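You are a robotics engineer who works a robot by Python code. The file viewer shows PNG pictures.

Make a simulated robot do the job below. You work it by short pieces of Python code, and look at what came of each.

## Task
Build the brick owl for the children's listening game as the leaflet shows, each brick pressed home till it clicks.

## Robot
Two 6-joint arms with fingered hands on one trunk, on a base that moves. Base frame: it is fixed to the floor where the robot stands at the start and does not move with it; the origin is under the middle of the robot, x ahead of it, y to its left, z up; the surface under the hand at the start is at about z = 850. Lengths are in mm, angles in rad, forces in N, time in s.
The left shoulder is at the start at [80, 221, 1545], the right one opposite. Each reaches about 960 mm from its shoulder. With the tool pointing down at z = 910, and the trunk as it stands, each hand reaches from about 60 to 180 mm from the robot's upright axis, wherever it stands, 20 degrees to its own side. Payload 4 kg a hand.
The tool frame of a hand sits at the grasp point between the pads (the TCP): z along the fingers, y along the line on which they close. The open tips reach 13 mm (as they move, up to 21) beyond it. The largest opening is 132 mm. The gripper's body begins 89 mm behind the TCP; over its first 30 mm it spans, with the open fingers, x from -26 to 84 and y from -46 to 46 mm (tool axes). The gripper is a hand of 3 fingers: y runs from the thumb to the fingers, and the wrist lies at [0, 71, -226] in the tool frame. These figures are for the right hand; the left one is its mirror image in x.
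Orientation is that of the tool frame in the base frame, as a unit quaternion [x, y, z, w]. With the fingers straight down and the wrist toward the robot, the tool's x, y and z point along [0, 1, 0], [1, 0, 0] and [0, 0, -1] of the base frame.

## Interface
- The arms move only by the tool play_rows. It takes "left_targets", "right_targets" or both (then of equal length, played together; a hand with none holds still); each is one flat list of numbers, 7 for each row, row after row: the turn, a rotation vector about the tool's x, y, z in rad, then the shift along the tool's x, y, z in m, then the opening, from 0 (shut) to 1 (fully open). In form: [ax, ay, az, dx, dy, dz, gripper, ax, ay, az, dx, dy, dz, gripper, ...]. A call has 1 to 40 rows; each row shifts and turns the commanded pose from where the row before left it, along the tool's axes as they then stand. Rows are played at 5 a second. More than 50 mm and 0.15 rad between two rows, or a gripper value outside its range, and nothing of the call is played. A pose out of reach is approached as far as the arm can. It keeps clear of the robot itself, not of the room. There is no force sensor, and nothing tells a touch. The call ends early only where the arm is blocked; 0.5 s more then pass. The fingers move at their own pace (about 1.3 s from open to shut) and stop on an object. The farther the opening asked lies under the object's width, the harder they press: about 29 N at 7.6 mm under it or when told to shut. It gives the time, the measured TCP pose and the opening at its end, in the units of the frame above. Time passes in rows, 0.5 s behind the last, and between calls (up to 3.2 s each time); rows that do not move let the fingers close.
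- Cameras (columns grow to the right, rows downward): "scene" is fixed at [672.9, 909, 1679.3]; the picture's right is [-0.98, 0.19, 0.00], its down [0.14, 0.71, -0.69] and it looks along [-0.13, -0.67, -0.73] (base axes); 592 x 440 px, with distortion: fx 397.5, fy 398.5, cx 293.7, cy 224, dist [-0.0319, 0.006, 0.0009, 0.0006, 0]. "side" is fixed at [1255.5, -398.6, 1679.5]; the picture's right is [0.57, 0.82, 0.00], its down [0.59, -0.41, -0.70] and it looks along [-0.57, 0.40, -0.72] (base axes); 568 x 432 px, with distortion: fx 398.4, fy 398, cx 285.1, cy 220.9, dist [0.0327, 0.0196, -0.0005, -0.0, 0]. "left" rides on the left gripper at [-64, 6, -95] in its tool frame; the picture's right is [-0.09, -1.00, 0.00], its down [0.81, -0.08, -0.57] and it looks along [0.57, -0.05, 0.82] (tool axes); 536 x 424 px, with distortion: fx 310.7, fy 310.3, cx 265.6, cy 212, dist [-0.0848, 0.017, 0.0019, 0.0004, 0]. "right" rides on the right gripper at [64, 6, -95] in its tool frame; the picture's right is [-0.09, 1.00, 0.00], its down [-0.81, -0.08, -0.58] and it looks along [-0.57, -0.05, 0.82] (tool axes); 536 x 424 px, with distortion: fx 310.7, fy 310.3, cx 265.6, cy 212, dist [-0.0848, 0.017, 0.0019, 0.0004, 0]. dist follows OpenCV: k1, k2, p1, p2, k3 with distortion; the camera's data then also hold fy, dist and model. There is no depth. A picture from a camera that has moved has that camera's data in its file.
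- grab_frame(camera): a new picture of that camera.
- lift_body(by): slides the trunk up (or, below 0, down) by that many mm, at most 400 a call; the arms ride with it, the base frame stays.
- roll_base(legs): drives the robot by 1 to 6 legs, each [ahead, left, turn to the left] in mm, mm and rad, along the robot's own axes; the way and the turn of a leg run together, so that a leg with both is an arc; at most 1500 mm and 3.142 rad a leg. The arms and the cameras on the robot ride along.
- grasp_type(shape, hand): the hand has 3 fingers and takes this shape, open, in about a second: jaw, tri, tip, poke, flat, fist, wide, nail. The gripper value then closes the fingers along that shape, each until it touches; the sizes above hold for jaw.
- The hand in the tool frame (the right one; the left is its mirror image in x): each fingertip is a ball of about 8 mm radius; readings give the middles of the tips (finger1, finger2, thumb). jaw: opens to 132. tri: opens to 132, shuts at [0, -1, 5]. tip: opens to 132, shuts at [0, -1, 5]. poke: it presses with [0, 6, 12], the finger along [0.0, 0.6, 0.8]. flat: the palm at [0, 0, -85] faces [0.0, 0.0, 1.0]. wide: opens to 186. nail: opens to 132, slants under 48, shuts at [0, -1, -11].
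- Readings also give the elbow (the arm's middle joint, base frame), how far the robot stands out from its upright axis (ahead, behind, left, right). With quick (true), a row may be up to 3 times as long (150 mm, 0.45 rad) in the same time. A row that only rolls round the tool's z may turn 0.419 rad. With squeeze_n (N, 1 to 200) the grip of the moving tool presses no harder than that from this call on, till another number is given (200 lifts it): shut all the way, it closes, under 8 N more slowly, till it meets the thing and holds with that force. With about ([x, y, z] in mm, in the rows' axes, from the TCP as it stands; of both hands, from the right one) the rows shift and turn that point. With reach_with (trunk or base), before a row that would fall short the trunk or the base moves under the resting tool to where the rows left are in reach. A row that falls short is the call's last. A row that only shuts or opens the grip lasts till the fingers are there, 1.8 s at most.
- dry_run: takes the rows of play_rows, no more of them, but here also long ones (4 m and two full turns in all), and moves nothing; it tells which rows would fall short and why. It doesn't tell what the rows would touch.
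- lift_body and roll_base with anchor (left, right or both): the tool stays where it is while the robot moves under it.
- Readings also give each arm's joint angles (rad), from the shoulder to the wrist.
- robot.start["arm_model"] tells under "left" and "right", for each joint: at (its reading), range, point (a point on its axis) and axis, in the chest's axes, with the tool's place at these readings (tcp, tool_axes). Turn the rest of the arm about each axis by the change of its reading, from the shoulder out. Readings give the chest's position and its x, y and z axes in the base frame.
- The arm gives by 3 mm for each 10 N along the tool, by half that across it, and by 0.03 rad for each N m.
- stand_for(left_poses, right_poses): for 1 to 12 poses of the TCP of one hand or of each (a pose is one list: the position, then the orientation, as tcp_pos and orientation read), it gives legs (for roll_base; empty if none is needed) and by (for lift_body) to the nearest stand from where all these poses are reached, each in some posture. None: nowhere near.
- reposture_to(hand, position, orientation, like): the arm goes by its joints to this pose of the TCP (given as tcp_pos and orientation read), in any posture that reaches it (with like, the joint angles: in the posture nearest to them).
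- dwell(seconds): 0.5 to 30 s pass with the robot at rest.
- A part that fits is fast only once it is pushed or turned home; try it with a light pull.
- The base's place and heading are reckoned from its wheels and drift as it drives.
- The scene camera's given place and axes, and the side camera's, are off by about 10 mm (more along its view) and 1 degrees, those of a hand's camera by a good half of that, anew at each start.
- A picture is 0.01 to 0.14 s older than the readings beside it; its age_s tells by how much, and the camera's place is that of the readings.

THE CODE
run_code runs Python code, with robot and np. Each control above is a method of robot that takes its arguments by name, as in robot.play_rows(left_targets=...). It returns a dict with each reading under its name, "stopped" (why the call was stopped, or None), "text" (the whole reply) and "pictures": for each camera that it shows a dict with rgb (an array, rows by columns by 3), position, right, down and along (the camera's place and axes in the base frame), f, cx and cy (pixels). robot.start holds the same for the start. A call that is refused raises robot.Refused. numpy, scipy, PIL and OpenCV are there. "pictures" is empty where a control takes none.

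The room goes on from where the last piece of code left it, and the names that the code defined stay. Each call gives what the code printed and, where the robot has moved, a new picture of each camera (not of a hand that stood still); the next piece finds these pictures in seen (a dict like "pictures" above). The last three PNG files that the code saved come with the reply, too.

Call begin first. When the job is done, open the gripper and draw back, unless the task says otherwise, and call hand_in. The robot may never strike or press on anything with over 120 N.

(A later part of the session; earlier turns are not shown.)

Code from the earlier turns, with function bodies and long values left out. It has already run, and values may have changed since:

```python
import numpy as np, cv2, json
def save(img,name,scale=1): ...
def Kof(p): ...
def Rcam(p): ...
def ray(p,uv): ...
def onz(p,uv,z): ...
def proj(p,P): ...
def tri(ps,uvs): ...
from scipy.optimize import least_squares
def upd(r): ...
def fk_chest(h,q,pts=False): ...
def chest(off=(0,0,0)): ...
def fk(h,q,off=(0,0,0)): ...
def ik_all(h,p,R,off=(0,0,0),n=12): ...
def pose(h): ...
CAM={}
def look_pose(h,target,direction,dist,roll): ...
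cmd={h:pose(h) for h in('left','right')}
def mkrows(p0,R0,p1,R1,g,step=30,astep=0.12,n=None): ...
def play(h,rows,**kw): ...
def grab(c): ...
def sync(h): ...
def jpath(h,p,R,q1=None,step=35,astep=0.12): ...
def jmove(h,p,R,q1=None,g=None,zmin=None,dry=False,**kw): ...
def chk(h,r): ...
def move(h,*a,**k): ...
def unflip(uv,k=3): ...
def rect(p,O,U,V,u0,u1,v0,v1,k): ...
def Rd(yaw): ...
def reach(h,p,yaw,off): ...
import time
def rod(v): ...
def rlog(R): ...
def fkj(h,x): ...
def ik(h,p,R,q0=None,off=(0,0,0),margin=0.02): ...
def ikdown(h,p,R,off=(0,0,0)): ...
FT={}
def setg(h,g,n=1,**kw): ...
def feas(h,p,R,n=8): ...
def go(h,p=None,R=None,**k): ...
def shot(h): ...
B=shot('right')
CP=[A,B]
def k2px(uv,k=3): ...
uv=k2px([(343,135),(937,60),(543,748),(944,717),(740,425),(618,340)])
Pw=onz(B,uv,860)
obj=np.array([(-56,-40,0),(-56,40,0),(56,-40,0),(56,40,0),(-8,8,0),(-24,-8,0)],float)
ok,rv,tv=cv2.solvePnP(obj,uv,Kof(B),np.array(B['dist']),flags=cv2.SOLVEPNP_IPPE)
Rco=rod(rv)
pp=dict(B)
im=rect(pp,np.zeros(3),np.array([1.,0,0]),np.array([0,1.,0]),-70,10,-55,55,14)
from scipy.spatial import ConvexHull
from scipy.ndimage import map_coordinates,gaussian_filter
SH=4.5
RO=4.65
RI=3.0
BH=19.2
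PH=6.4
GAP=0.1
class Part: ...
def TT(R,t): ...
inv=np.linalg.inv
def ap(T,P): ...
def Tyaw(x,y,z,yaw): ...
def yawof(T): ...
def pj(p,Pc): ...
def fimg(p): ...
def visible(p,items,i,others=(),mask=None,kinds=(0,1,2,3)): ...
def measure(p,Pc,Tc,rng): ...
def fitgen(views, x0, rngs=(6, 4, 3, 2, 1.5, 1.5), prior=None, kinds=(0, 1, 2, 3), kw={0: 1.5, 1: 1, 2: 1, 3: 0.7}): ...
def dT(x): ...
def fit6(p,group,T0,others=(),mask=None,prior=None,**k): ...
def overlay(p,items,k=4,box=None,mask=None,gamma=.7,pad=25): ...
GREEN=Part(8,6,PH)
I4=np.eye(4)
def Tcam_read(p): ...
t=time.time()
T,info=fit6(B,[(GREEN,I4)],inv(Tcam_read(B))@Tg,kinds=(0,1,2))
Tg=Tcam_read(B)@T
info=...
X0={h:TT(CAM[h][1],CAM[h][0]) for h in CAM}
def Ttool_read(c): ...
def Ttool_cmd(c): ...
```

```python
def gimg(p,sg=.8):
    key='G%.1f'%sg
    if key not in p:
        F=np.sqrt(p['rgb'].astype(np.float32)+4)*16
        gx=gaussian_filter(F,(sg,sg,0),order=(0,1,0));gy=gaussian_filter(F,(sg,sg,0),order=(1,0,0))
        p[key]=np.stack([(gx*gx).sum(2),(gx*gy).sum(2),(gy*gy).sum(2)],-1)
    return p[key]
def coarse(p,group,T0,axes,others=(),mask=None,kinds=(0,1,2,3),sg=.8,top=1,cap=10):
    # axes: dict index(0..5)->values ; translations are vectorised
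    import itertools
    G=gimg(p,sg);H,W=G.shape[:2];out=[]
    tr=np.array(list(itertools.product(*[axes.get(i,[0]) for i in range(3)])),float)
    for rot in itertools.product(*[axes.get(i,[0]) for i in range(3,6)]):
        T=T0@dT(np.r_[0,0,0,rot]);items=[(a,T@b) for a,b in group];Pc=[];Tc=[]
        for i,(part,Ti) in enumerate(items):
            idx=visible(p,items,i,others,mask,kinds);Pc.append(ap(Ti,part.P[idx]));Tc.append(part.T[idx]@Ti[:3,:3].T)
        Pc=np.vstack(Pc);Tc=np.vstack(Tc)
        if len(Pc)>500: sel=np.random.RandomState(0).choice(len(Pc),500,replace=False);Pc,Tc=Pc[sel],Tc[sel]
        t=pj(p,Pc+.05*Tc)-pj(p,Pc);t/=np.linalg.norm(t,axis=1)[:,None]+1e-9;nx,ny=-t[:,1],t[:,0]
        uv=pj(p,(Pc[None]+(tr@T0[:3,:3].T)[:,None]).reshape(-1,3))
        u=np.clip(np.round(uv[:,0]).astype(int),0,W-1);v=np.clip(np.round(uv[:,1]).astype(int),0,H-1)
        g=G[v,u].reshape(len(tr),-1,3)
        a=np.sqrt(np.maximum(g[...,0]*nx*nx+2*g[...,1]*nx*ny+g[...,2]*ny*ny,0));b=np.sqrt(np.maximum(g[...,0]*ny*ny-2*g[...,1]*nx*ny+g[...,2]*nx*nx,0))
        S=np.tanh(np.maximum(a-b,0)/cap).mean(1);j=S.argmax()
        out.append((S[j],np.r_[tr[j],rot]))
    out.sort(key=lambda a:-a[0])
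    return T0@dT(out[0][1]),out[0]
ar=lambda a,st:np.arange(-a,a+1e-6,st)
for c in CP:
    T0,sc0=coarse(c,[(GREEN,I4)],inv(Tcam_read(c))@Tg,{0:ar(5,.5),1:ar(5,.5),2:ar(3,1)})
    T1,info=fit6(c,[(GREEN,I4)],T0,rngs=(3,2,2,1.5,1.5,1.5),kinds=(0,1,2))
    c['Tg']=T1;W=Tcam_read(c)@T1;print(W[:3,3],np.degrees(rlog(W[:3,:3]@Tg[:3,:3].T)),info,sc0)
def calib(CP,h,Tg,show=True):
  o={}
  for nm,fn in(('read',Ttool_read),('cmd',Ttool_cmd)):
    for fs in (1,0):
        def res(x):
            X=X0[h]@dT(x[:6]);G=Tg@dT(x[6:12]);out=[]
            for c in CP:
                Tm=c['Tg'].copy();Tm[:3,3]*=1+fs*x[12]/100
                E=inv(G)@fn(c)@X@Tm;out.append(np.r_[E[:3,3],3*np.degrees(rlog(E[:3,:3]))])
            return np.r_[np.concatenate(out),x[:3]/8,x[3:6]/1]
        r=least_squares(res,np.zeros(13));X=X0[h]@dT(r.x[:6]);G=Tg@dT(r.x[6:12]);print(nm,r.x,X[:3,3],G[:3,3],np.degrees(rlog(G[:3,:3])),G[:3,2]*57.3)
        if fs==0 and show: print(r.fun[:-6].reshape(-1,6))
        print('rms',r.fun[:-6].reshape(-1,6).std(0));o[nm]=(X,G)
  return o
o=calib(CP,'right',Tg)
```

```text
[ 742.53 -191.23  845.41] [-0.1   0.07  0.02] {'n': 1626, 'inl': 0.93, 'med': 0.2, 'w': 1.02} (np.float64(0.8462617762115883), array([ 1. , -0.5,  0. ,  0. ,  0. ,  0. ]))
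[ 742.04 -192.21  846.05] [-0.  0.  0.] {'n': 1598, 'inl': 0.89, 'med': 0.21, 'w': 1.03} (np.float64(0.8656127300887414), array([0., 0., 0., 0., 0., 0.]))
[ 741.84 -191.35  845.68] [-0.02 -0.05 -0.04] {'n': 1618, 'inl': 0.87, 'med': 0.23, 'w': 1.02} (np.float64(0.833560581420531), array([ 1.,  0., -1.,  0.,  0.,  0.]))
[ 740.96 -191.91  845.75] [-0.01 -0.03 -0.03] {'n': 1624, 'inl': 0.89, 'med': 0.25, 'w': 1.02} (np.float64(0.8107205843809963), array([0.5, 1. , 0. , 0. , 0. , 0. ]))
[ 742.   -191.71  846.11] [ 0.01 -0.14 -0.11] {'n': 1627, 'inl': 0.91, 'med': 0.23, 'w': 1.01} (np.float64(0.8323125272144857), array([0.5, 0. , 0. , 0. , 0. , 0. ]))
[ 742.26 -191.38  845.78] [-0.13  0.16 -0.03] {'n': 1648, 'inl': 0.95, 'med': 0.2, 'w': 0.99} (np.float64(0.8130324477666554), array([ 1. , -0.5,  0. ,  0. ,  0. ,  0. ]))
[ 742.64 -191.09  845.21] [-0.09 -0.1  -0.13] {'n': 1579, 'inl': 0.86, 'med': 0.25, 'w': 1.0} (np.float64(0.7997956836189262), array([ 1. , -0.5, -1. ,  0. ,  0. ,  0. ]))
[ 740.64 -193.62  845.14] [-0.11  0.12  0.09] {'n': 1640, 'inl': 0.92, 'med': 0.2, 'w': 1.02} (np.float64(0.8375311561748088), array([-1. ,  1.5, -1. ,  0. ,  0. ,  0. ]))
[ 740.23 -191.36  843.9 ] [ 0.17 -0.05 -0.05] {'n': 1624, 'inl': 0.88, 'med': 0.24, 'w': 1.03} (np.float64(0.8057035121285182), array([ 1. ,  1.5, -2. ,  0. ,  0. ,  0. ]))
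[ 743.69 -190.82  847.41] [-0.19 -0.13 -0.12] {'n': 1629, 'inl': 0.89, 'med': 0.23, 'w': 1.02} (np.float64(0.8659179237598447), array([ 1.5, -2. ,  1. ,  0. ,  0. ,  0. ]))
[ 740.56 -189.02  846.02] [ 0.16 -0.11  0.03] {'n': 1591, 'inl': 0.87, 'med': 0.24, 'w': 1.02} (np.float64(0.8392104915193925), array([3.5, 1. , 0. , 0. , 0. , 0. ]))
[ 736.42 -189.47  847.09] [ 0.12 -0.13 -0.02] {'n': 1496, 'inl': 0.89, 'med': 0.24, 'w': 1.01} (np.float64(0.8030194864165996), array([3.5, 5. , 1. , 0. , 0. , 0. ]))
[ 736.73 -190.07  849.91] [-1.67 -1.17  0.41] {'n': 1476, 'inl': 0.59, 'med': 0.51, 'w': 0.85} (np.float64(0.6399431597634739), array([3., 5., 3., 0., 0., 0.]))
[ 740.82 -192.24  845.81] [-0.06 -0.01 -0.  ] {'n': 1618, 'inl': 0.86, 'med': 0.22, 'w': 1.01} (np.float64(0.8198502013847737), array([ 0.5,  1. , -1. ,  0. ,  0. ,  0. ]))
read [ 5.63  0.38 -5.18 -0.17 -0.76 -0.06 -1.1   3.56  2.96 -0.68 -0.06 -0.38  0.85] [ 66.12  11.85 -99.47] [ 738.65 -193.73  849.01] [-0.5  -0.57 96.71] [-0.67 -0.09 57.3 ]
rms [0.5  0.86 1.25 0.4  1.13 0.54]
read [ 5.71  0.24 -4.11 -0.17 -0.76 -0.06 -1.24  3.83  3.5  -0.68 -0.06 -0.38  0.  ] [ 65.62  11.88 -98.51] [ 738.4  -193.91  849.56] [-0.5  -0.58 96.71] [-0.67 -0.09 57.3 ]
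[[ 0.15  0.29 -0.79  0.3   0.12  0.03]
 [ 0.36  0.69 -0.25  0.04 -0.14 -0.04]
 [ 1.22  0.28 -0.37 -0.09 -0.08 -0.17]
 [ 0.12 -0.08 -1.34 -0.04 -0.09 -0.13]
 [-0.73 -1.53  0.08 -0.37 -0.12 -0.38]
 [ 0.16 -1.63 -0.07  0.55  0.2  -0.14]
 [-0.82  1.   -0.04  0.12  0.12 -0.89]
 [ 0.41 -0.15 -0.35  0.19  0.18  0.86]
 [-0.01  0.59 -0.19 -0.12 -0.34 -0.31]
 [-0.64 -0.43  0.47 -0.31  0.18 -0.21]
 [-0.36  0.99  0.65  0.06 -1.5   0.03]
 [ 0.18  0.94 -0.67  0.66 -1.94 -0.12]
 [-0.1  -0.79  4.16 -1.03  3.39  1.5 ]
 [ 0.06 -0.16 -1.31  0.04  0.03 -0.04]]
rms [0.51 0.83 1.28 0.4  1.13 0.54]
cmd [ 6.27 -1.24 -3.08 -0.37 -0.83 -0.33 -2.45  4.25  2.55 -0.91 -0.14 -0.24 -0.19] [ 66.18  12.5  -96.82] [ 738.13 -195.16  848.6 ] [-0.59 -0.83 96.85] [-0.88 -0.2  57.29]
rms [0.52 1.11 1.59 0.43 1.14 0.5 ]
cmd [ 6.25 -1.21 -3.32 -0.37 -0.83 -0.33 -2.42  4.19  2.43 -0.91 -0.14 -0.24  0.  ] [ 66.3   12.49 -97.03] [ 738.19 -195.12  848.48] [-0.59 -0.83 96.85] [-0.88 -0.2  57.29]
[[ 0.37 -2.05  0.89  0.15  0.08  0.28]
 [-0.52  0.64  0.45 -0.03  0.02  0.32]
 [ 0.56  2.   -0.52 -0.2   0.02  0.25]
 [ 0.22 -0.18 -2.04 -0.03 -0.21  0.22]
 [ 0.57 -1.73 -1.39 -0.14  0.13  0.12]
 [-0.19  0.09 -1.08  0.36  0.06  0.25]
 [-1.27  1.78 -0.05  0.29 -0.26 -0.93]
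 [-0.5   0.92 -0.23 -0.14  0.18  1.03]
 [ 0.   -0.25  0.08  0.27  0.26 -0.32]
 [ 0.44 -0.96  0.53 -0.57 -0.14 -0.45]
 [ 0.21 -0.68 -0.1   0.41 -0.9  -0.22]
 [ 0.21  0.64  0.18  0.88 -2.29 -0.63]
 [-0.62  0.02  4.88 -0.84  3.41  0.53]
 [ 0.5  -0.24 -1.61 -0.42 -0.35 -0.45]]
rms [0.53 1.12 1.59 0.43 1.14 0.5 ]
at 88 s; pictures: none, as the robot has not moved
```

```python
o=calib(CP[:12]+CP[13:],'right',Tg,show=False)
X,G=o['read'];c=CP[12]
T0,sc0=coarse(c,[(GREEN,I4)],inv(Ttool_read(c)@X)@G,{0:ar(5,.5),1:ar(5,.5),2:ar(3,1)})
c['Tg'],info=fit6(c,[(GREEN,I4)],T0,rngs=(3,2,2,1.5,1.5,1.5),kinds=(0,1,2));print(info,sc0)
o=calib(CP,'right',Tg)
```

```text
read [ 3.1  -0.97 -4.48 -0.21  0.18  0.18 -2.23  4.56  2.74  0.22 -0.18 -0.08 -0.12] [ 67.06   9.39 -98.12] [ 737.8  -194.98  848.79] [ 0.28  0.1  97.01] [ 0.25 -0.1  57.3 ]
rms [0.5  0.59 0.52 0.26 0.26 0.13]
read [ 3.09 -0.94 -4.63 -0.21  0.18  0.18 -2.2   4.53  2.66  0.22 -0.18 -0.08  0.  ] [ 67.13   9.39 -98.26] [ 737.83 -194.95  848.71] [ 0.28  0.1  97.01] [ 0.25 -0.1  57.3 ]
rms [0.5  0.59 0.51 0.26 0.26 0.13]
cmd [ 3.56 -1.71 -2.01 -0.43  0.14 -0.04 -2.76  5.11  2.76  0.03 -0.29  0.06 -1.33] [ 66.21   9.78 -95.67] [ 737.31 -195.57  848.81] [ 0.23 -0.14 97.15] [ 0.07 -0.23 57.3 ]
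rms [0.48 1.02 0.87 0.25 0.2  0.33]
cmd [ 3.5  -1.48 -3.66 -0.43  0.13 -0.04 -2.46  4.78  1.9   0.03 -0.29  0.06  0.  ] [ 66.97   9.79 -97.15] [ 737.61 -195.23  847.96] [ 0.23 -0.14 97.15] [ 0.07 -0.23 57.3 ]
rms [0.52 1.07 0.84 0.26 0.2  0.33]
{'n': 1499, 'inl': 0.96, 'med': 0.18, 'w': 1.04} (np.float64(0.8553982589246527), array([ 1., -1.,  0.,  0.,  0.,  0.]))
read [ 3.34 -0.24 -4.38 -0.21  0.12  0.19 -1.53  4.53  2.92  0.17 -0.17 -0.11 -0.03] [ 66.39   9.57 -98.46] [ 737.74 -194.28  848.97] [ 0.24  0.07 96.98] [ 0.2  -0.09 57.3 ]
rms [0.51 0.62 0.49 0.24 0.25 0.17]
read [ 3.33 -0.23 -4.42 -0.21  0.12  0.19 -1.53  4.53  2.9   0.17 -0.17 -0.11  0.  ] [ 66.4    9.57 -98.49] [ 737.74 -194.28  848.95] [ 0.24  0.07 96.98] [ 0.2  -0.09 57.3 ]
[[ 0.2   0.59 -0.47  0.3   0.09  0.13]
 [ 0.29  0.24  0.1   0.05 -0.18  0.06]
 [ 1.16 -0.07  0.02 -0.08 -0.11 -0.06]
 [ 0.06  0.1  -0.75 -0.03 -0.13 -0.03]
 [-0.6  -1.33  0.14 -0.36 -0.16 -0.27]
 [ 0.27 -0.74  0.33  0.56  0.17 -0.04]
 [-0.78  0.92  0.24 -0.17  0.13 -0.17]
 [ 0.35 -0.13  0.15  0.35  0.13  0.15]
 [ 0.09  0.63  0.04 -0.15 -0.59 -0.23]
 [-0.7  -0.39  0.8  -0.27  0.38 -0.13]
 [-0.57  0.77  0.77 -0.07 -0.28  0.15]
 [-0.17  0.41 -0.49 -0.08  0.24 -0.01]
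 [ 0.4  -0.51  0.08 -0.08  0.31  0.39]
 [ 0.01 -0.5  -0.95  0.05  0.01  0.06]]
rms [0.51 0.62 0.49 0.24 0.25 0.17]
cmd [ 4.   -1.83 -2.34 -0.4   0.06 -0.08 -2.88  5.21  2.48 -0.06 -0.25  0.03 -1.01] [ 66.46  10.25 -95.87] [ 737.23 -195.71  848.53] [ 0.14 -0.19 97.12] [-0.02 -0.21 57.3 ]
rms [0.47 1.   0.87 0.25 0.19 0.36]
cmd [ 3.89 -1.67 -3.63 -0.4   0.05 -0.08 -2.71  4.89  1.82 -0.06 -0.25  0.03  0.  ] [ 67.07  10.19 -97.02] [ 737.53 -195.49  847.87] [ 0.13 -0.19 97.12] [-0.02 -0.2  57.3 ]
[[ 0.41 -1.73  1.25  0.16  0.05  0.38]
 [-0.59  0.22  0.81 -0.03 -0.01  0.42]
 [ 0.51  1.65 -0.16 -0.19 -0.01  0.36]
 [ 0.15 -0.01 -1.45 -0.02 -0.23  0.32]
 [ 0.69 -1.56 -1.32 -0.13  0.11  0.23]
 [-0.08  0.96 -0.71  0.37  0.03  0.35]
 [-1.22  1.71  0.22  0.   -0.26 -0.21]
 [-0.55  0.95  0.25  0.02  0.14  0.33]
 [ 0.1  -0.21  0.33  0.26  0.01 -0.25]
 [ 0.39 -0.93  0.86 -0.54  0.06 -0.37]
 [-0.01 -0.91  0.04  0.27  0.32 -0.11]
 [-0.15  0.13  0.36  0.13 -0.12 -0.51]
 [-0.11  0.31  0.79  0.09  0.31 -0.59]
 [ 0.45 -0.59 -1.25 -0.41 -0.38 -0.35]]
rms [0.5  1.04 0.84 0.25 0.19 0.36]
at 88 s; pictures: none, as the robot has not moved
```

```python
XC={'right':o['read'][0],'left':X0['left']};Tg=o['read'][1];Tg=Tyaw(*Tg[:3,3],yawof(Tg));ZT=849.2
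def Tcam(c): return Ttool_read(c)@XC[c['hand']]
def cal(c):
    T=Tcam(c);d=dict(c);d['position']=T[:3,3];d['right'],d['down'],d['along']=T[:3,0],T[:3,1],T[:3,2];return d
SV=[]
for p,y in[((750,-90,960),187),((610,-110,960),187),((500,-90,960),187),((560,-220,960),187),((540,-310,960),187)]:
    go('right',np.array(cmd['right'][0])*[1,1,0]+[0,0,960],verbose=False) if len(SV)==0 else None
    go('right',p,Rd(y),hold=3);SV.append(shot('right'))
save(np.vstack([np.hstack([SV[0]['rgb'],SV[1]['rgb'],SV[2]['rgb']]),np.hstack([SV[3]['rgb'],SV[4]['rgb'],0*SV[4]['rgb']])]),'a.png')
```

```text
right at [747.5 -91.4 959.6] err [-2.5 -1.4 -0.4] rot err [-0.003, 0.0026, 0.0023] w 132.1 t 91.0
right at [ 606.9 -110.   960.3] err [-3.1  0.   0.3] rot err [-0.003, 0.0026, 0.0023] w 132.1 t 92.8
right at [497.4 -87.9 961.6] err [-2.6  2.1  1.6] rot err [-0.0043, 0.0012, 0.0023] w 132.1 t 94.3
right at [ 561.1 -220.   960.4] err [1.1 0.  0.4] rot err [-0.0017, 0.0041, 0.0023] w 132.1 t 96.0
right at [ 539.8 -312.5  959.4] err [-0.2 -2.5 -0.6] rot err [-0.0017, 0.0041, 0.0023] w 132.1 t 97.5
at 98 s; pictures: scene, right, side, a.png
```

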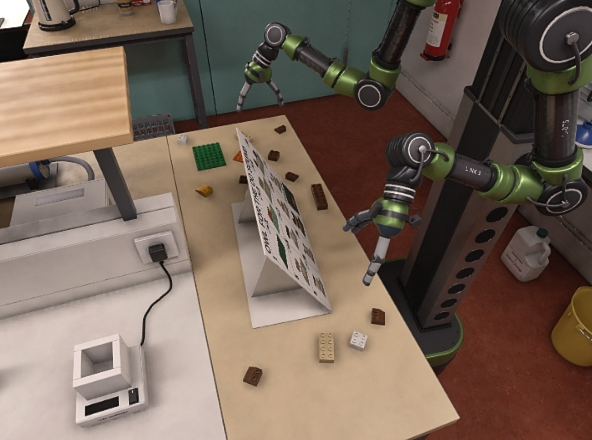

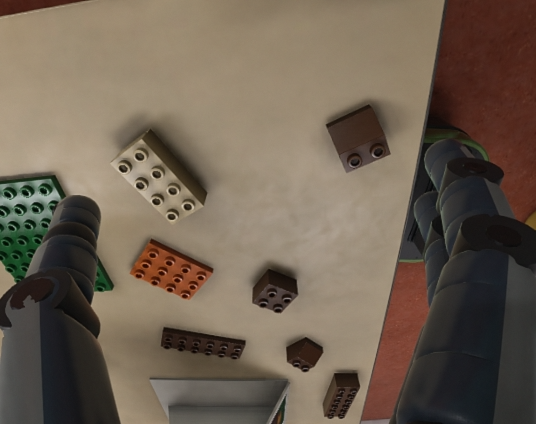

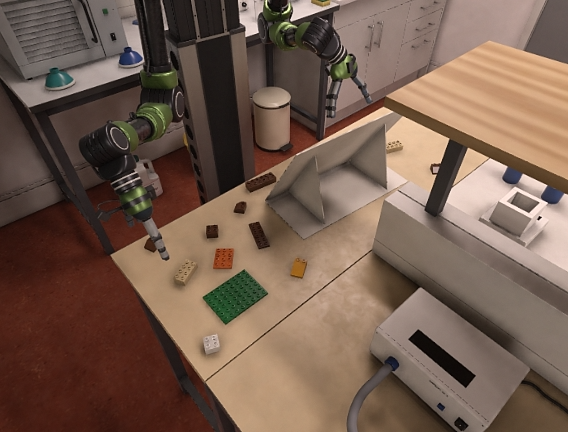

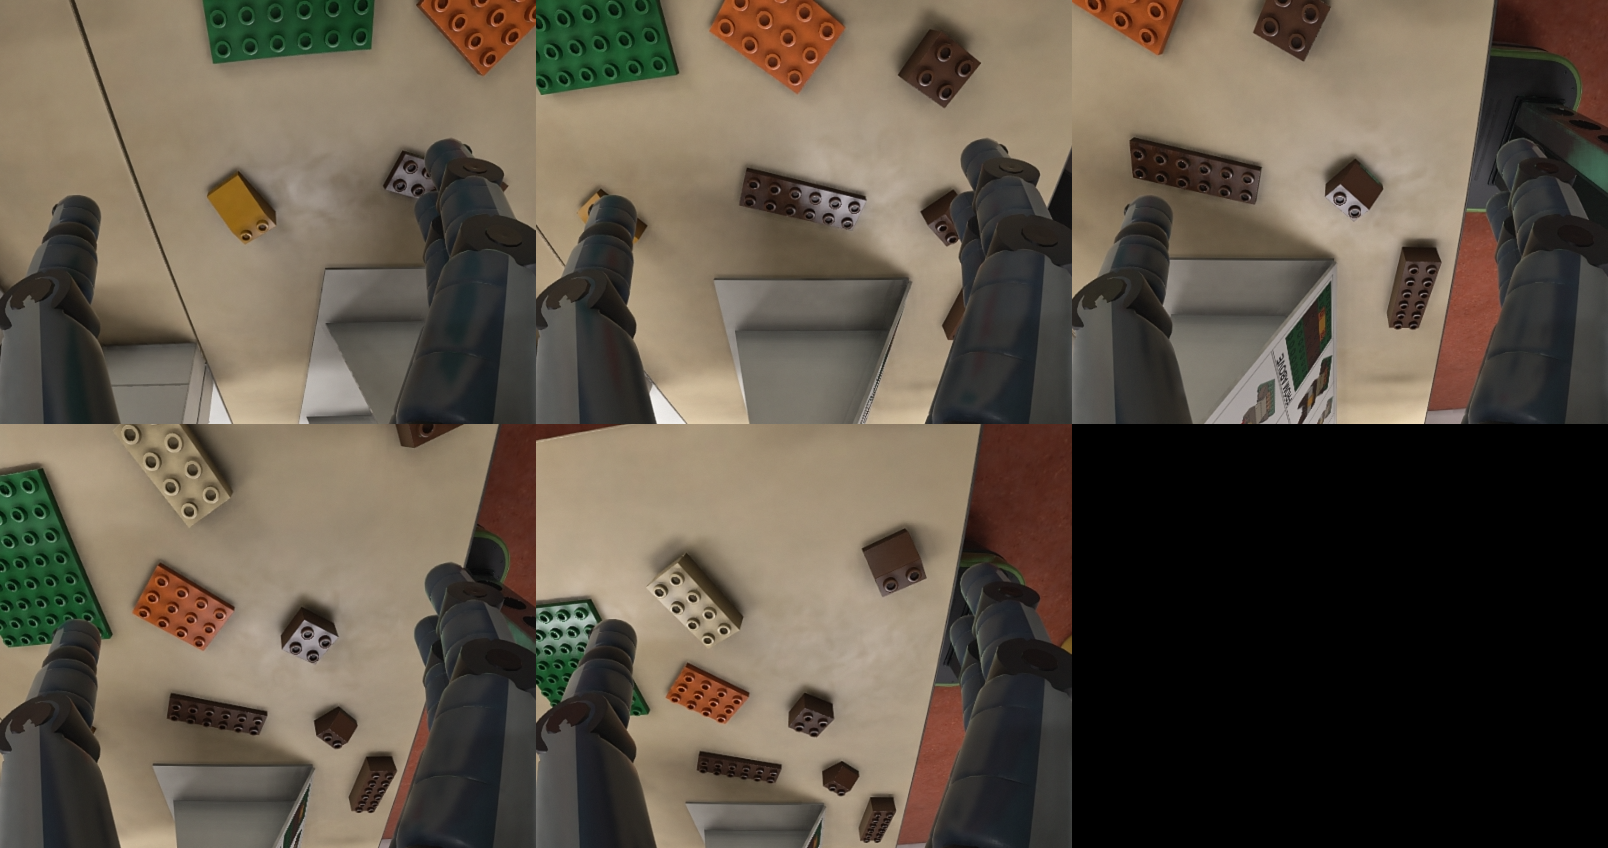

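```python
def fmask(c,grow=1.0):
    H,W=c['rgb'].shape[:2];m=np.zeros((H,W),np.uint8);Xi=inv(XC[c['hand']])
    for k,tp in enumerate(c['tips']):
        sg=-1 if k==2 else 1;tp=np.array(tp)
        kn=np.array([tp[0],sg*(np.interp(abs(tp[1]),[0,24,41,74],[44,60,63,62])),np.interp(abs(tp[1]),[0,24,41,74],[-30,-33,-38,-46])])
        base=np.array([tp[0],sg*32,-88])
        for a,b,r0,r1 in((tp,kn,8,11),(kn,base,11,12)):
            for t in np.linspace(0,1,25):
                P=ap(Xi,[a+(b-a)*t]);
                if P[0,2]<15 or np.hypot(P[0,0],P[0,1])>1.5*P[0,2]: continue
                uv=pj(c,P)[0];cv2.circle(m,(int(uv[0]),int(uv[1])),int((r0+(r1-r0)*t+grow)*c['f']/P[0,2]),1,-1)
    return m
PARTS=dict(orange=Part(4,3,PH),tan=Part(4,2,BH),b6=Part(6,2,BH),p6=Part(6,2,PH),b22=Part(2,2,BH),slope=Part(2,2,BH,True),beak=Part(3,2,BH,True))
def ontable(cs,part,T0,rng=6,yr=10,free_z=False,others=(),cst=True):
    c=cs[0];Ti=inv(Tcam(c))
    if cst:
        T1,s1=coarse(c,[(part,I4)],Ti@T0,{0:ar(rng,.75),1:ar(rng,.75),5:ar(yr,2.5)},mask=fmask(c));T0=Tcam(c)@T1
    def mk(c):
        Ti=inv(Tcam(c));return (c,lambda x:[(part,Ti@T0@dT([x[0],x[1],x[3] if free_z else 0,0,0,x[2]]))],[(a,Ti@b) for a,b in others],fmask(c))
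    x,info=fitgen([mk(c) for c in cs],np.zeros(4),rngs=(3,2,2,1.5,1.5))
    return T0@dT([x[0],x[1],x[3] if free_z else 0,0,0,x[2]]),info
def init2(c,part,uvA,uvB,iA,iB):
    P=onz(cal(c),[uvA,uvB],ZT+part.h+SH)[:,:2];a,b=np.array(iA,float),np.array(iB,float)
    yaw=np.arctan2(*(P[1]-P[0])[::-1])-np.arctan2(*(b-a)[::-1]);R=rod([0,0,yaw])[:2,:2]
    t=P.mean(0)-R@(a+b)/2
    return Tyaw(t[0],t[1],ZT,np.degrees(yaw))
def tile(ims,ncol=3,sz=520):
    out=[]
    for im in ims:
        k=sz/max(im.shape[:2]);im=cv2.resize(im,None,fx=k,fy=k,interpolation=cv2.INTER_AREA);o=np.zeros((sz,sz,3),np.uint8);o[:im.shape[0],:im.shape[1]]=im[:sz,:sz];out.append(o)
    out+=[0*out[0]]*(-len(out)%ncol)
    return np.vstack([np.hstack(out[i:i+ncol]) for i in range(0,len(out),ncol)])
OBJ={}
L=[('orange','orange',SV[3],(161,574-424),(203,640-424),(24,-16),(-24,16)),
('tanR','tan',SV[4],(677-536,579-424),(708-536,638-424),(24,-8),(-24,8)),
('slA','slope',SV[4],(891-536,585-424),(913-536,575-424),(-8,8),(-8,-8)),
('slB','slope',SV[2],(1340-1072,199),(1355-1072,212),(-8,8),(-8,-8)),
('p6','p6',SV[1],(752-536,181),(847-536,224),(40,-8),(-40,8)),
('b6','b6',SV[2],(1413-1072,270),(1414-1072,324),(40,8),(-40,-8)),
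('beak','beak',SV[0],(246,236),(262,227),(-16,8),(-16,-8))]
ims=[]
for nm,pn,c,a,b,ia,ib in L:
    part=PARTS[pn];best=None
    for sg in(1,-1):
        if pn in('slope','beak') and sg==-1: T0=init2(c,part,a,b,ib,ia)
        else: T0=init2(c,part,a,b,(ia[0],ia[1]*sg),(ib[0],ib[1]*sg))
        T,info=ontable([c],part,T0,free_z=True,rng=4)
        if best is None or info['inl']*info['w']>best[1]['inl']*best[1]['w']:best=(T,info)
    T,info=best;OBJ[nm]=[part,T];print(nm,T[:3,3],round(yawof(T),1),info)
    ims.append(overlay(c,[(part,inv(Tcam(c))@T)],k=6,pad=10))
m=fmask(SV[3]);im=SV[3]['rgb'].copy();im[m>0,0]=160;ims.append(im)
c=dict(FT['jaw',32]);c['hand']='right';c['tips']=[[12,23.4,5],[-12,23,5],[0,-24,4.2]];m=fmask(c);im=c['rgb'].copy();im[m>0,0]=160;ims.append(im)
save(tile(ims),'a.png')
```

```text
orange [ 618.51 -165.35  848.12] -31.6 {'n': 521, 'inl': 0.54, 'med': 0.54, 'w': 0.93}
tanR [ 611.24 -266.44  848.02] -55.0 {'n': 439, 'inl': 0.93, 'med': 0.18, 'w': 0.98}
slA [ 472.4  -301.49  847.88] -60.8 {'n': 225, 'inl': 0.87, 'med': 0.22, 'w': 1.03}
slB [478.62 -33.19 847.94] -134.9 {'n': 225, 'inl': 0.73, 'med': 0.29, 'w': 1.07}
p6 [600.29 -42.14 847.46] -14.1 {'n': 565, 'inl': 0.85, 'med': 0.25, 'w': 1.0}
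b6 [415.94  80.04 846.52] -91.4 {'n': 611, 'inl': 0.82, 'med': 0.24, 'w': 0.94}
beak [759.91 -17.87 845.36] -50.0 {'n': 253, 'inl': 0.79, 'med': 0.29, 'w': 1.02}
at 98 s; pictures: a.png
```

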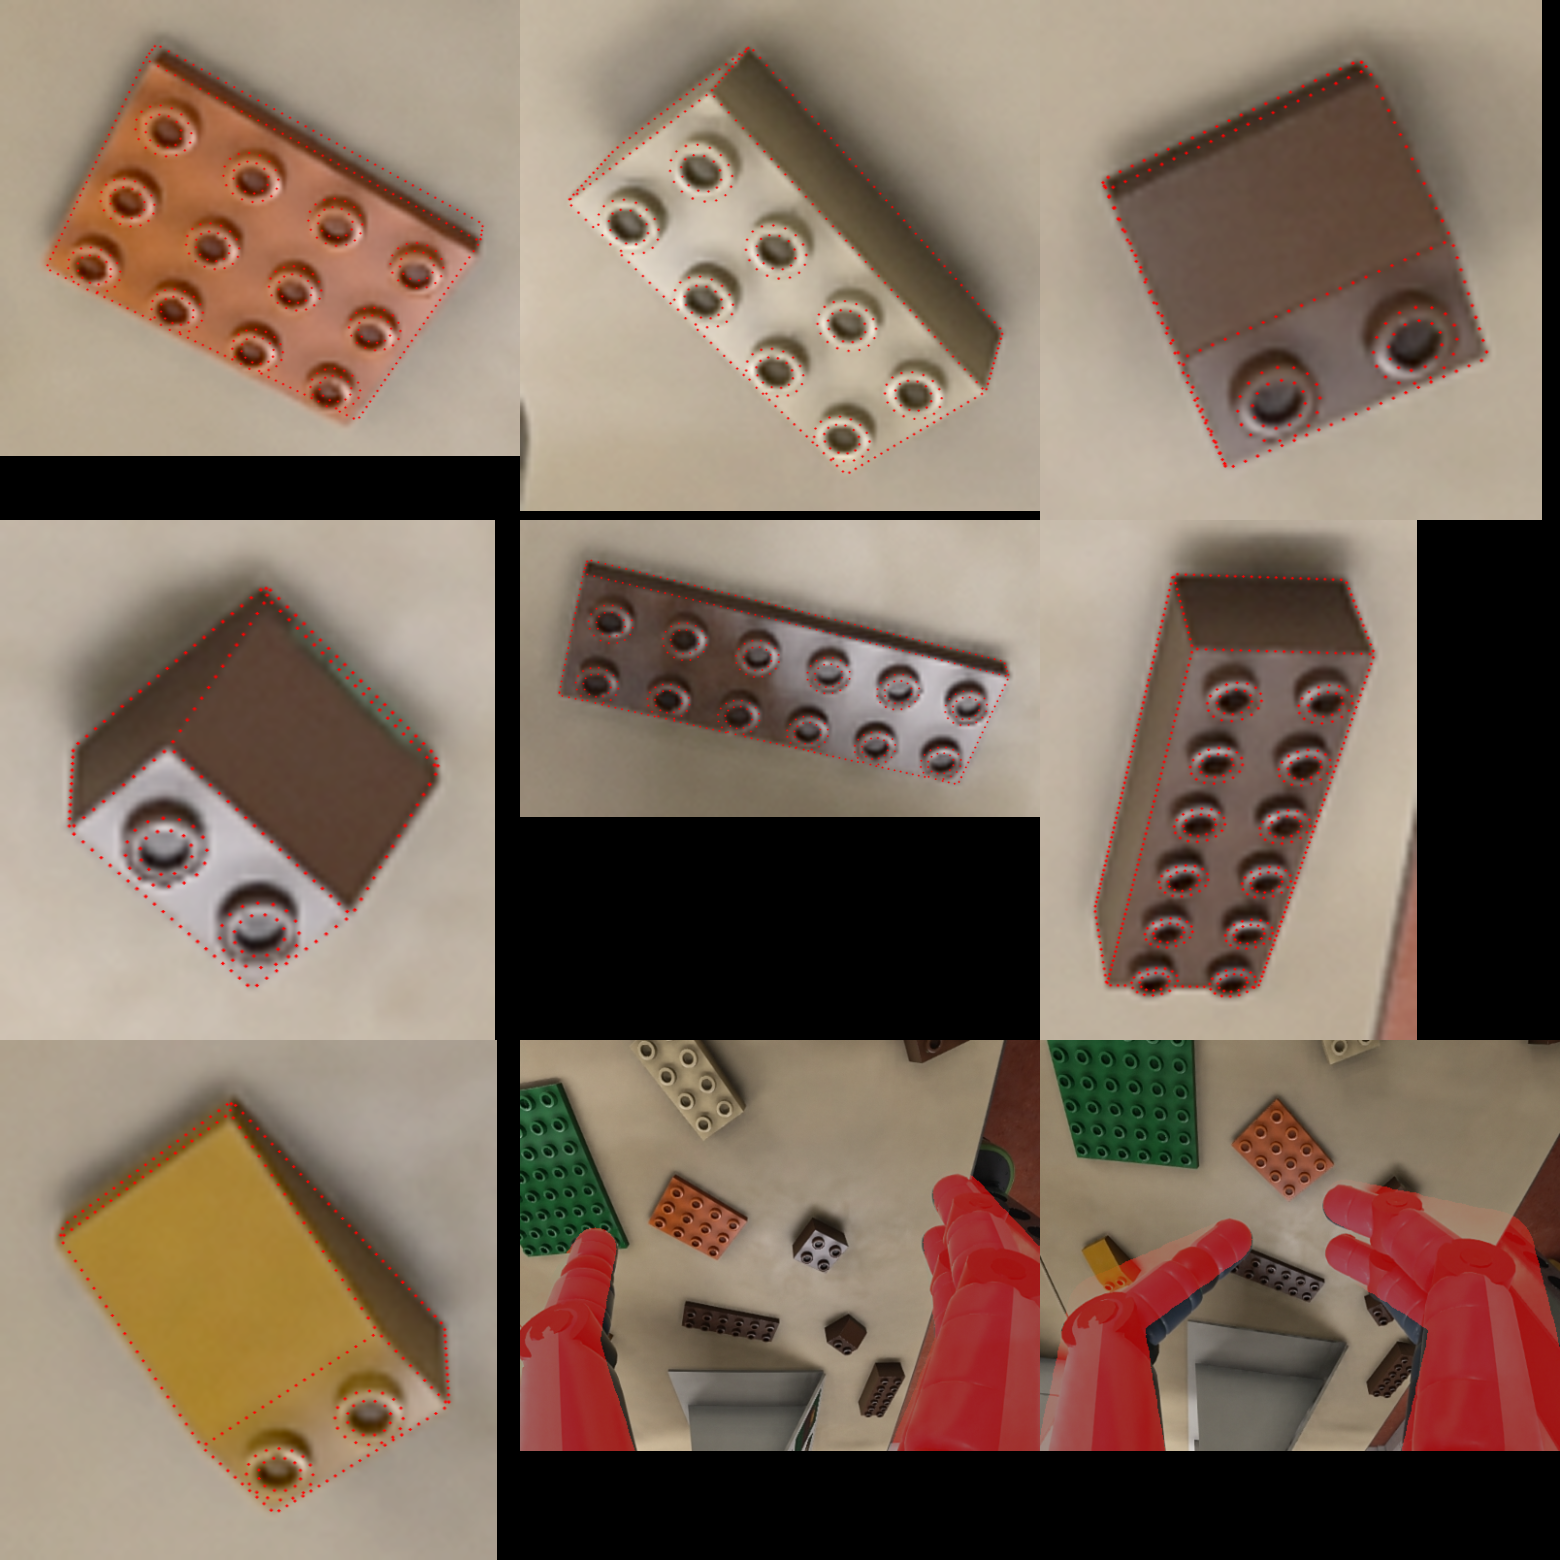

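```python
for lip in(3.4,4.5,5,5.5,6,6.4,7):
    out=[]
    for nm,c,nx in(('slA',SV[4],2),('slB',SV[2],2),('beak',SV[0],3)):
        T,info=ontable([c],Part(nx,2,BH,True,lip=lip),OBJ[nm][1],free_z=True,cst=False);out.append((info['inl'],info['med'],round(T[2,3],1)))
    print(lip,out)
c=dict(FT['jaw',32]);pc=dict(c);Tc=XC['right'];pc['position']=Tc[:3,3];pc['right'],pc['down'],pc['along']=Tc[:3,0],Tc[:3,1],Tc[:3,2]
def onx(p,uv,x):
    d=ray(p,uv)[0];return p['position']+d*(x-p['position'][0])/d[0]
print('32',onx(pc,(58,288),10),onx(pc,(444,222),22),onx(pc,(194,208),0),onx(pc,(314,173),12))
print('132',onx(pc,(25,295),10),onx(pc,(505,236),22),onx(pc,(78,218),0),onx(pc,(448,162),12))
print('0',onx(pc,(108,268),10),onx(pc,(390,224),22))
print(proj(pc,[(0,-24,4.2),(12,23.4,5),(-12,23,5),(0,-75,4.2),(12,74,5)]))
```

```text
3.4 [(0.87, 0.22, np.float64(847.9)), (0.72, 0.3, np.float64(847.8)), (0.79, 0.3, np.float64(845.2))]
4.5 [(0.78, 0.29, np.float64(847.5)), (0.84, 0.26, np.float64(847.0)), (0.93, 0.24, np.float64(845.7))]
5 [(0.78, 0.3, np.float64(847.4)), (0.86, 0.25, np.float64(847.1)), (0.97, 0.22, np.float64(846.0))]
5.5 [(0.9, 0.3, np.float64(847.4)), (0.86, 0.2, np.float64(847.1)), (0.97, 0.16, np.float64(846.2))]
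6 [(0.92, 0.25, np.float64(847.5)), (0.84, 0.2, np.float64(847.0)), (0.97, 0.12, np.float64(846.4))]
6.4 [(0.92, 0.21, np.float64(847.6)), (0.83, 0.2, np.float64(846.8)), (0.96, 0.11, np.float64(846.5))]
7 [(0.92, 0.2, np.float64(847.9)), (0.82, 0.22, np.float64(846.5)), (0.94, 0.17, np.float64(846.7))]
32 [ 10.   -50.83 -45.34] [ 22.    45.61 -44.79] [  0.   -24.79   2.65] [12.   22.4   0.79]
132 [ 10.   -59.56 -47.23] [ 22.    55.87 -51.01] [  0.   -74.61   2.71] [12.   71.49  1.16]
0 [ 10.   -39.18 -38.89] [ 22.    33.64 -43.95]
[[196.63 205.65]
 [315.16 167.43]
 [314.51 219.05]
 [ 78.83 215.98]
 [449.58 156.95]]
at 98 s; pictures: none, as the robot has not moved
```

```python
PARTS['slope']=Part(2,2,BH,True,lip=6.4);PARTS['beak']=Part(3,2,BH,True,lip=6.4)
for nm in('slA','slB'):OBJ[nm][0]=PARTS['slope']
OBJ['beak'][0]=PARTS['beak']
def fmask(c,grow=1.0):
    H,W=c['rgb'].shape[:2];m=np.zeros((H,W),np.uint8);Xi=inv(XC[c['hand']])
    for k,tp in enumerate(c['tips']):
        sg=-1 if k==2 else 1;tp=np.array(tp,float)-[0,0,1.5]
        kn=np.array([tp[0],sg*(np.interp(abs(tp[1]),[0,24,41,74],[38,49,53,58])),np.interp(abs(tp[1]),[0,24,41,74],[-40,-44,-46,-48])])
        base=np.array([tp[0],sg*32,-88])
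        for a,b,r0,r1 in((tp,kn,8,11),(kn,base,11,12)):
            for t in np.linspace(0,1,25):
                P=ap(Xi,[a+(b-a)*t]);
                if P[0,2]<15 or np.hypot(P[0,0],P[0,1])>1.5*P[0,2]: continue
                uv=pj(c,P)[0];cv2.circle(m,(int(uv[0]),int(uv[1])),int((r0+(r1-r0)*t+grow)*c['f']/P[0,2]),1,-1)
    return m
ZT=848.0
T,info=ontable([SV[3],SV[4],CP[5]],PARTS['orange'],OBJ['orange'][1],free_z=True,rng=3);print(T[:3,3],yawof(T),info);OBJ['orange'][1]=T
def platefit(c,group=None,extra=(),Tw=None,rng=3):
    group=group or [(GREEN,I4)];m=fmask(c);Tw=Tg if Tw is None else Tw
    T0,s0=coarse(c,group,inv(Tcam(c))@Tw,{0:ar(rng,.5),1:ar(rng,.5),2:ar(2,1)},mask=m,others=extra)
    return fit6(c,group,T0,rngs=(2.5,2,1.5,1.5,1.2),mask=m,others=extra)
go('right',[737,-210,960],verbose=False);go('right',[737,-205,890],hold=3)
def where(h='right'):
    c=shot(h);T,info=platefit(c);Tt=Tg@inv(T)@inv(XC[h]);return Tt,c,info
base=cmd['right'][0].copy()
seq=[(0,0,0)]+[(0,d,0) for d in(.5,1,1.5,2,3,2.5,2,1,0,-1,-2)]+[(d,-2,0) for d in(.5,1,2,1.5,1,0,-1)]+[(-1,-2,d) for d in(.5,1,2,3,2,1,0)]
for d in seq:
    move('right',base+d,hold=1,verbose=False);Tt,c,info=where()
    print(d,'cam',Tt[:3,3]-base,'read',c['tcp']-base,np.degrees(rlog(Tt[:3,:3]@cmd['right'][1].T)),info['inl'])
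```

```text
[ 618.92 -164.68  848.72] -34.27423594867309 {'n': 1591, 'inl': 0.63, 'med': 0.44, 'w': 0.92}
right at [ 733.7 -205.1  890. ] err [-3.3 -0.1  0. ] rot err [-0.003, 0.0026, 0.0023] w 132.1 t 101.0
(0, 0, 0) cam [-2.64 -0.28 -0.38] read [-3.3 -0.1 -0.1] [-0.21 -0.11  0.22] 0.89
(0, 0.5, 0) cam [-1.76  0.33 -0.41] read [-1.3  0.5 -1.3] [-0.19 -0.12  0.22] 0.89
(0, 1, 0) cam [-1.34  1.24 -0.23] read [-1.1  0.3  0.3] [-0.19 -0.09  0.22] 0.89
(0, 1.5, 0) cam [-1.4   1.34 -0.31] read [-1.1  0.4  0.2] [-0.19 -0.1   0.23] 0.89
(0, 2, 0) cam [-1.23  2.16 -0.26] read [-1.3  1.1  0.6] [-0.18 -0.14  0.23] 0.89
(0, 3, 0) cam [-0.41  2.91 -0.27] read [ 0.6  2.4 -0.3] [-0.2  -0.09  0.23] 0.88
(0, 2.5, 0) cam [-1.17  3.1  -0.75] read [-0.2  2.1 -0.5] [-0.24 -0.17  0.23] 0.88
(0, 2, 0) cam [-0.36  1.83 -0.98] read [ 0.1  2.6 -2.6] [-0.19 -0.09  0.21] 0.89
(0, 1, 0) cam [-0.06  1.58  0.2 ] read [-0.6  0.6  0.6] [-0.22 -0.17  0.22] 0.88
(0, 0, 0) cam [ 0.36  0.32 -0.9 ] read [ 0.5 -0.4 -1.2] [-0.19 -0.06  0.23] 0.89
(0, -1, 0) cam [ 0.3  -0.68 -0.77] read [ 0.7 -0.2 -1.1] [-0.21 -0.14  0.22] 0.89
(0, -2, 0) cam [ 0.87 -2.17 -0.72] read [ 0.3 -1.2  0.2] [-0.23 -0.11  0.22] 0.88
(0.5, -2, 0) cam [ 0.67 -1.96 -0.74] read [ 0.2 -1.   0.1] [-0.22 -0.13  0.21] 0.89
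(1, -2, 0) cam [ 0.65 -1.96 -0.77] read [ 0.2 -1.   0.1] [-0.21 -0.14  0.2 ] 0.88
(2, -2, 0) cam [ 2.17 -2.43 -0.61] read [ 1.7 -2.4 -0.8] [-0.24 -0.15  0.21] 0.89
(1.5, -2, 0) cam [ 1.54 -2.37 -0.64] read [ 1.4 -2.3 -1.3] [-0.24 -0.15  0.21] 0.89
(1, -2, 0) cam [ 1.23 -2.4  -0.64] read [ 1.2 -2.3 -1.3] [-0.24 -0.16  0.2 ] 0.89
(0, -2, 0) cam [-0.73 -3.08 -0.41] read [-0.4 -3.7 -1.5] [-0.21 -0.15  0.24] 0.89
(-1, -2, 0) cam [-1.77 -3.11 -1.25] read [-2.3 -3.1 -0.2] [-0.22 -0.13  0.23] 0.89
(-1, -2, 0.5) cam [-1.77 -3.27 -0.23] read [-2.1 -2.8 -0.5] [-0.2  -0.16  0.22] 0.88
(-1, -2, 1) cam [-1.94 -3.3  -0.17] read [-2.3 -2.9 -0.4] [-0.2  -0.17  0.21] 0.88
(-1, -2, 2) cam [-1.71 -2.48  0.95] read [-1.5 -3.6 -0.3] [-0.2  -0.14  0.21] 0.88
(-1, -2, 3) cam [-1.7  -2.76  1.98] read [-2.2 -2.4  2.5] [-0.22 -0.11  0.21] 0.88
(-1, -2, 2) cam [-1.63 -2.    2.04] read [-1.1 -2.   1.5] [-0.19 -0.13  0.2 ] 0.88
(-1, -2, 1) cam [-1.72 -1.94  0.12] read [-3.  -2.1 -0.6] [-0.21 -0.1   0.21] 0.88
(-1, -2, 0) cam [-1.95 -2.77 -0.85] read [-2.5 -2.4 -1. ] [-0.22 -0.12  0.23] 0.9
at 116 s; pictures: scene, right, side
```

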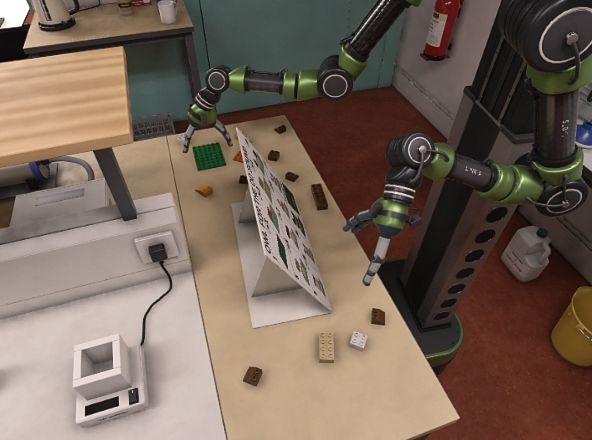

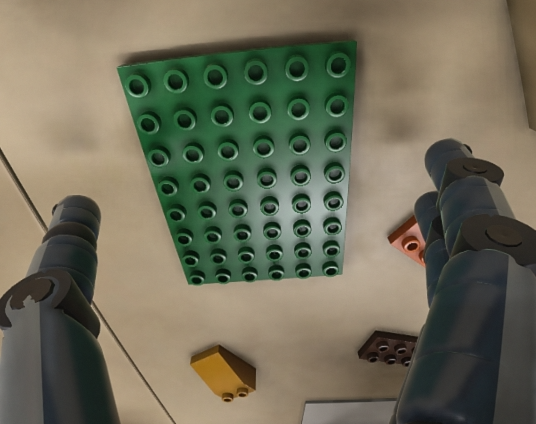

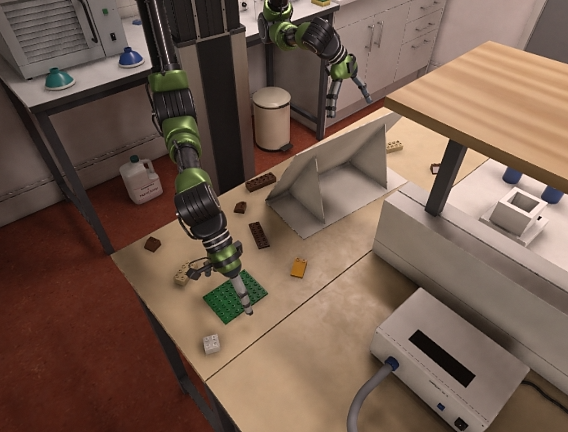

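```python
T=OBJ['orange'][1]
go('right',[700,-190,930],verbose=False)
go('right',[T[0,3],T[1,3],900],Rd(yawof(T)+270),g=75/132,hold=3)
c=shot('right')
T,info=ontable([c],PARTS['orange'],T,free_z=True,rng=3,yr=5);print(T[:3,3],yawof(T),info)
save(overlay(c,[(PARTS['orange'],inv(Tcam(c))@T)],k=7),'a.png')
```

```text
right at [ 617.7 -164.8  899.9] err [-1.22 -0.12 -0.1 ] rot err [0.0012, 0.0038, 0.0015] w 73.7 t 118.8
[ 617.9  -163.33  849.21] -34.16947754129211 {'n': 516, 'inl': 0.86, 'med': 0.26, 'w': 1.04}
at 119 s; pictures: scene, right, side, a.png
```

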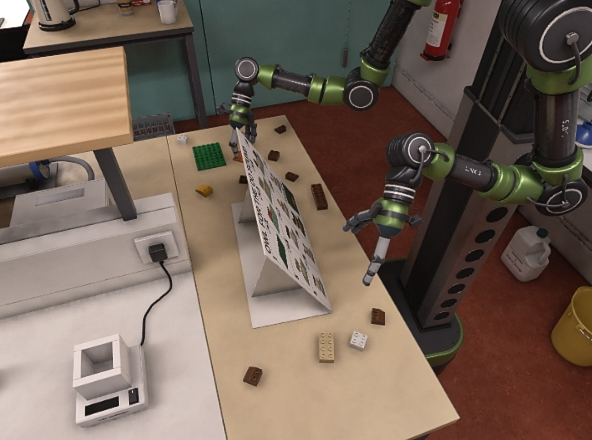

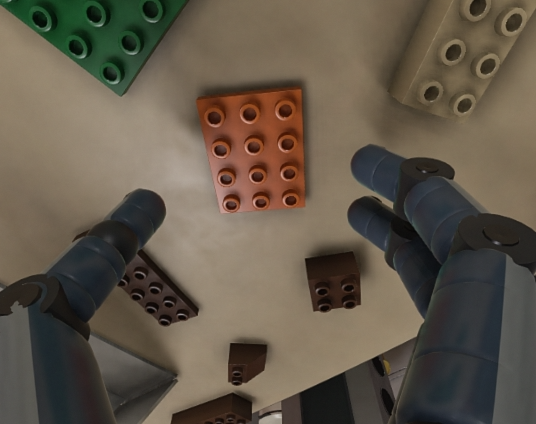

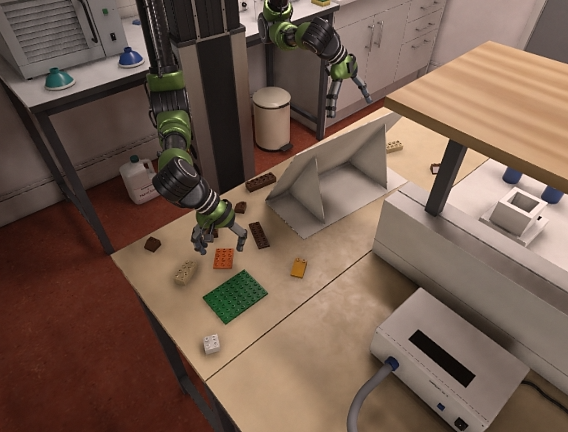

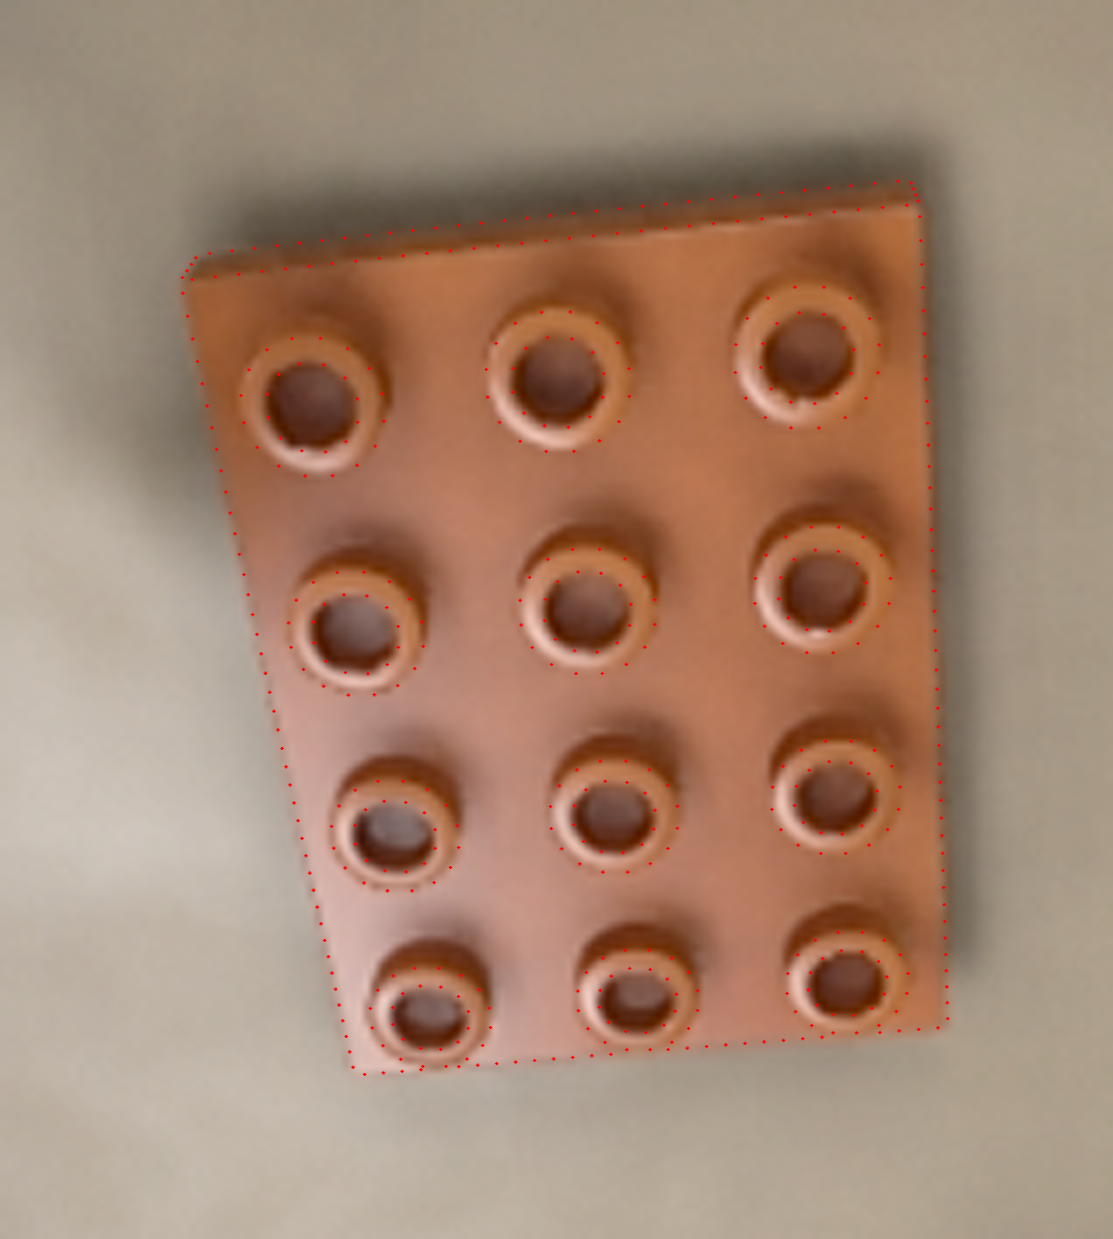

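```python
def intool(c,T): return inv(Ttool_read(c))@T
To=T
go('right',[To[0,3],To[1,3],872],Rd(yawof(To)+270),g=62/132,hold=3)
for z in(872,866,864,863,862,861,860,859):
    c=shot('right');To,info=ontable([c],PARTS['orange'],To,free_z=True,rng=2,yr=0);Tt=intool(c,To)
    d=cmd['right'][1]@np.array([Tt[0,3],Tt[1,3]+.4,0])
    p=cmd['right'][0]+d*(1 if z>=864 else 0);p[2]=z
    move('right',p,hold=1,verbose=False)
    c=shot('right');To,info=ontable([c],PARTS['orange'],To,free_z=True,rng=2,yr=0);Tt=intool(c,To)
    print(z,'read',c['tcp'],'in tool',Tt[:3,3],round(yawof(Tt),2),c['tips'][:,2],info['inl'])
```

```text
right at [ 617.  -161.2  870.5] err [-0.9   2.13 -1.5 ] rot err [0.0012, 0.0038, -0.0003] w 60.9 t 119.8
872 read [ 617.8 -165.2  871.7] in tool [-1.15 -0.86 23.2 ] -0.13 [4.9 5.  4.4] 0.84
866 read [ 618.4 -164.9  867. ] in tool [ 0.12 -0.53 17.59] -0.17 [4.9 5.  4.4] 0.87
864 read [ 618.3 -164.1  865.1] in tool [ 0.33 -0.61 15.75] -0.2 [4.9 5.  4.4] 0.86
863 read [ 618.5 -164.   864.8] in tool [ 0.23 -0.4  15.37] -0.15 [5.2 5.1 4.4] 0.86
862 read [ 618.6 -164.1  865. ] in tool [ 0.08 -0.57 15.66] -0.23 [5.2 5.1 4.4] 0.86
861 read [ 618.8 -163.9  864.9] in tool [-0.01 -0.25 15.47] -0.26 [5.2 5.1 4.4] 0.89
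860 read [ 619.5 -163.7  864.2] in tool [-0.13 -0.17 15.4 ] -0.26 [5.2 5.1 4.4] 0.86
859 read [ 619.8 -163.7  864.4] in tool [-0.39  0.09 15.65] -0.16 [5.2 5.1 5.1] 0.83
at 125 s; pictures: scene, right, side
```

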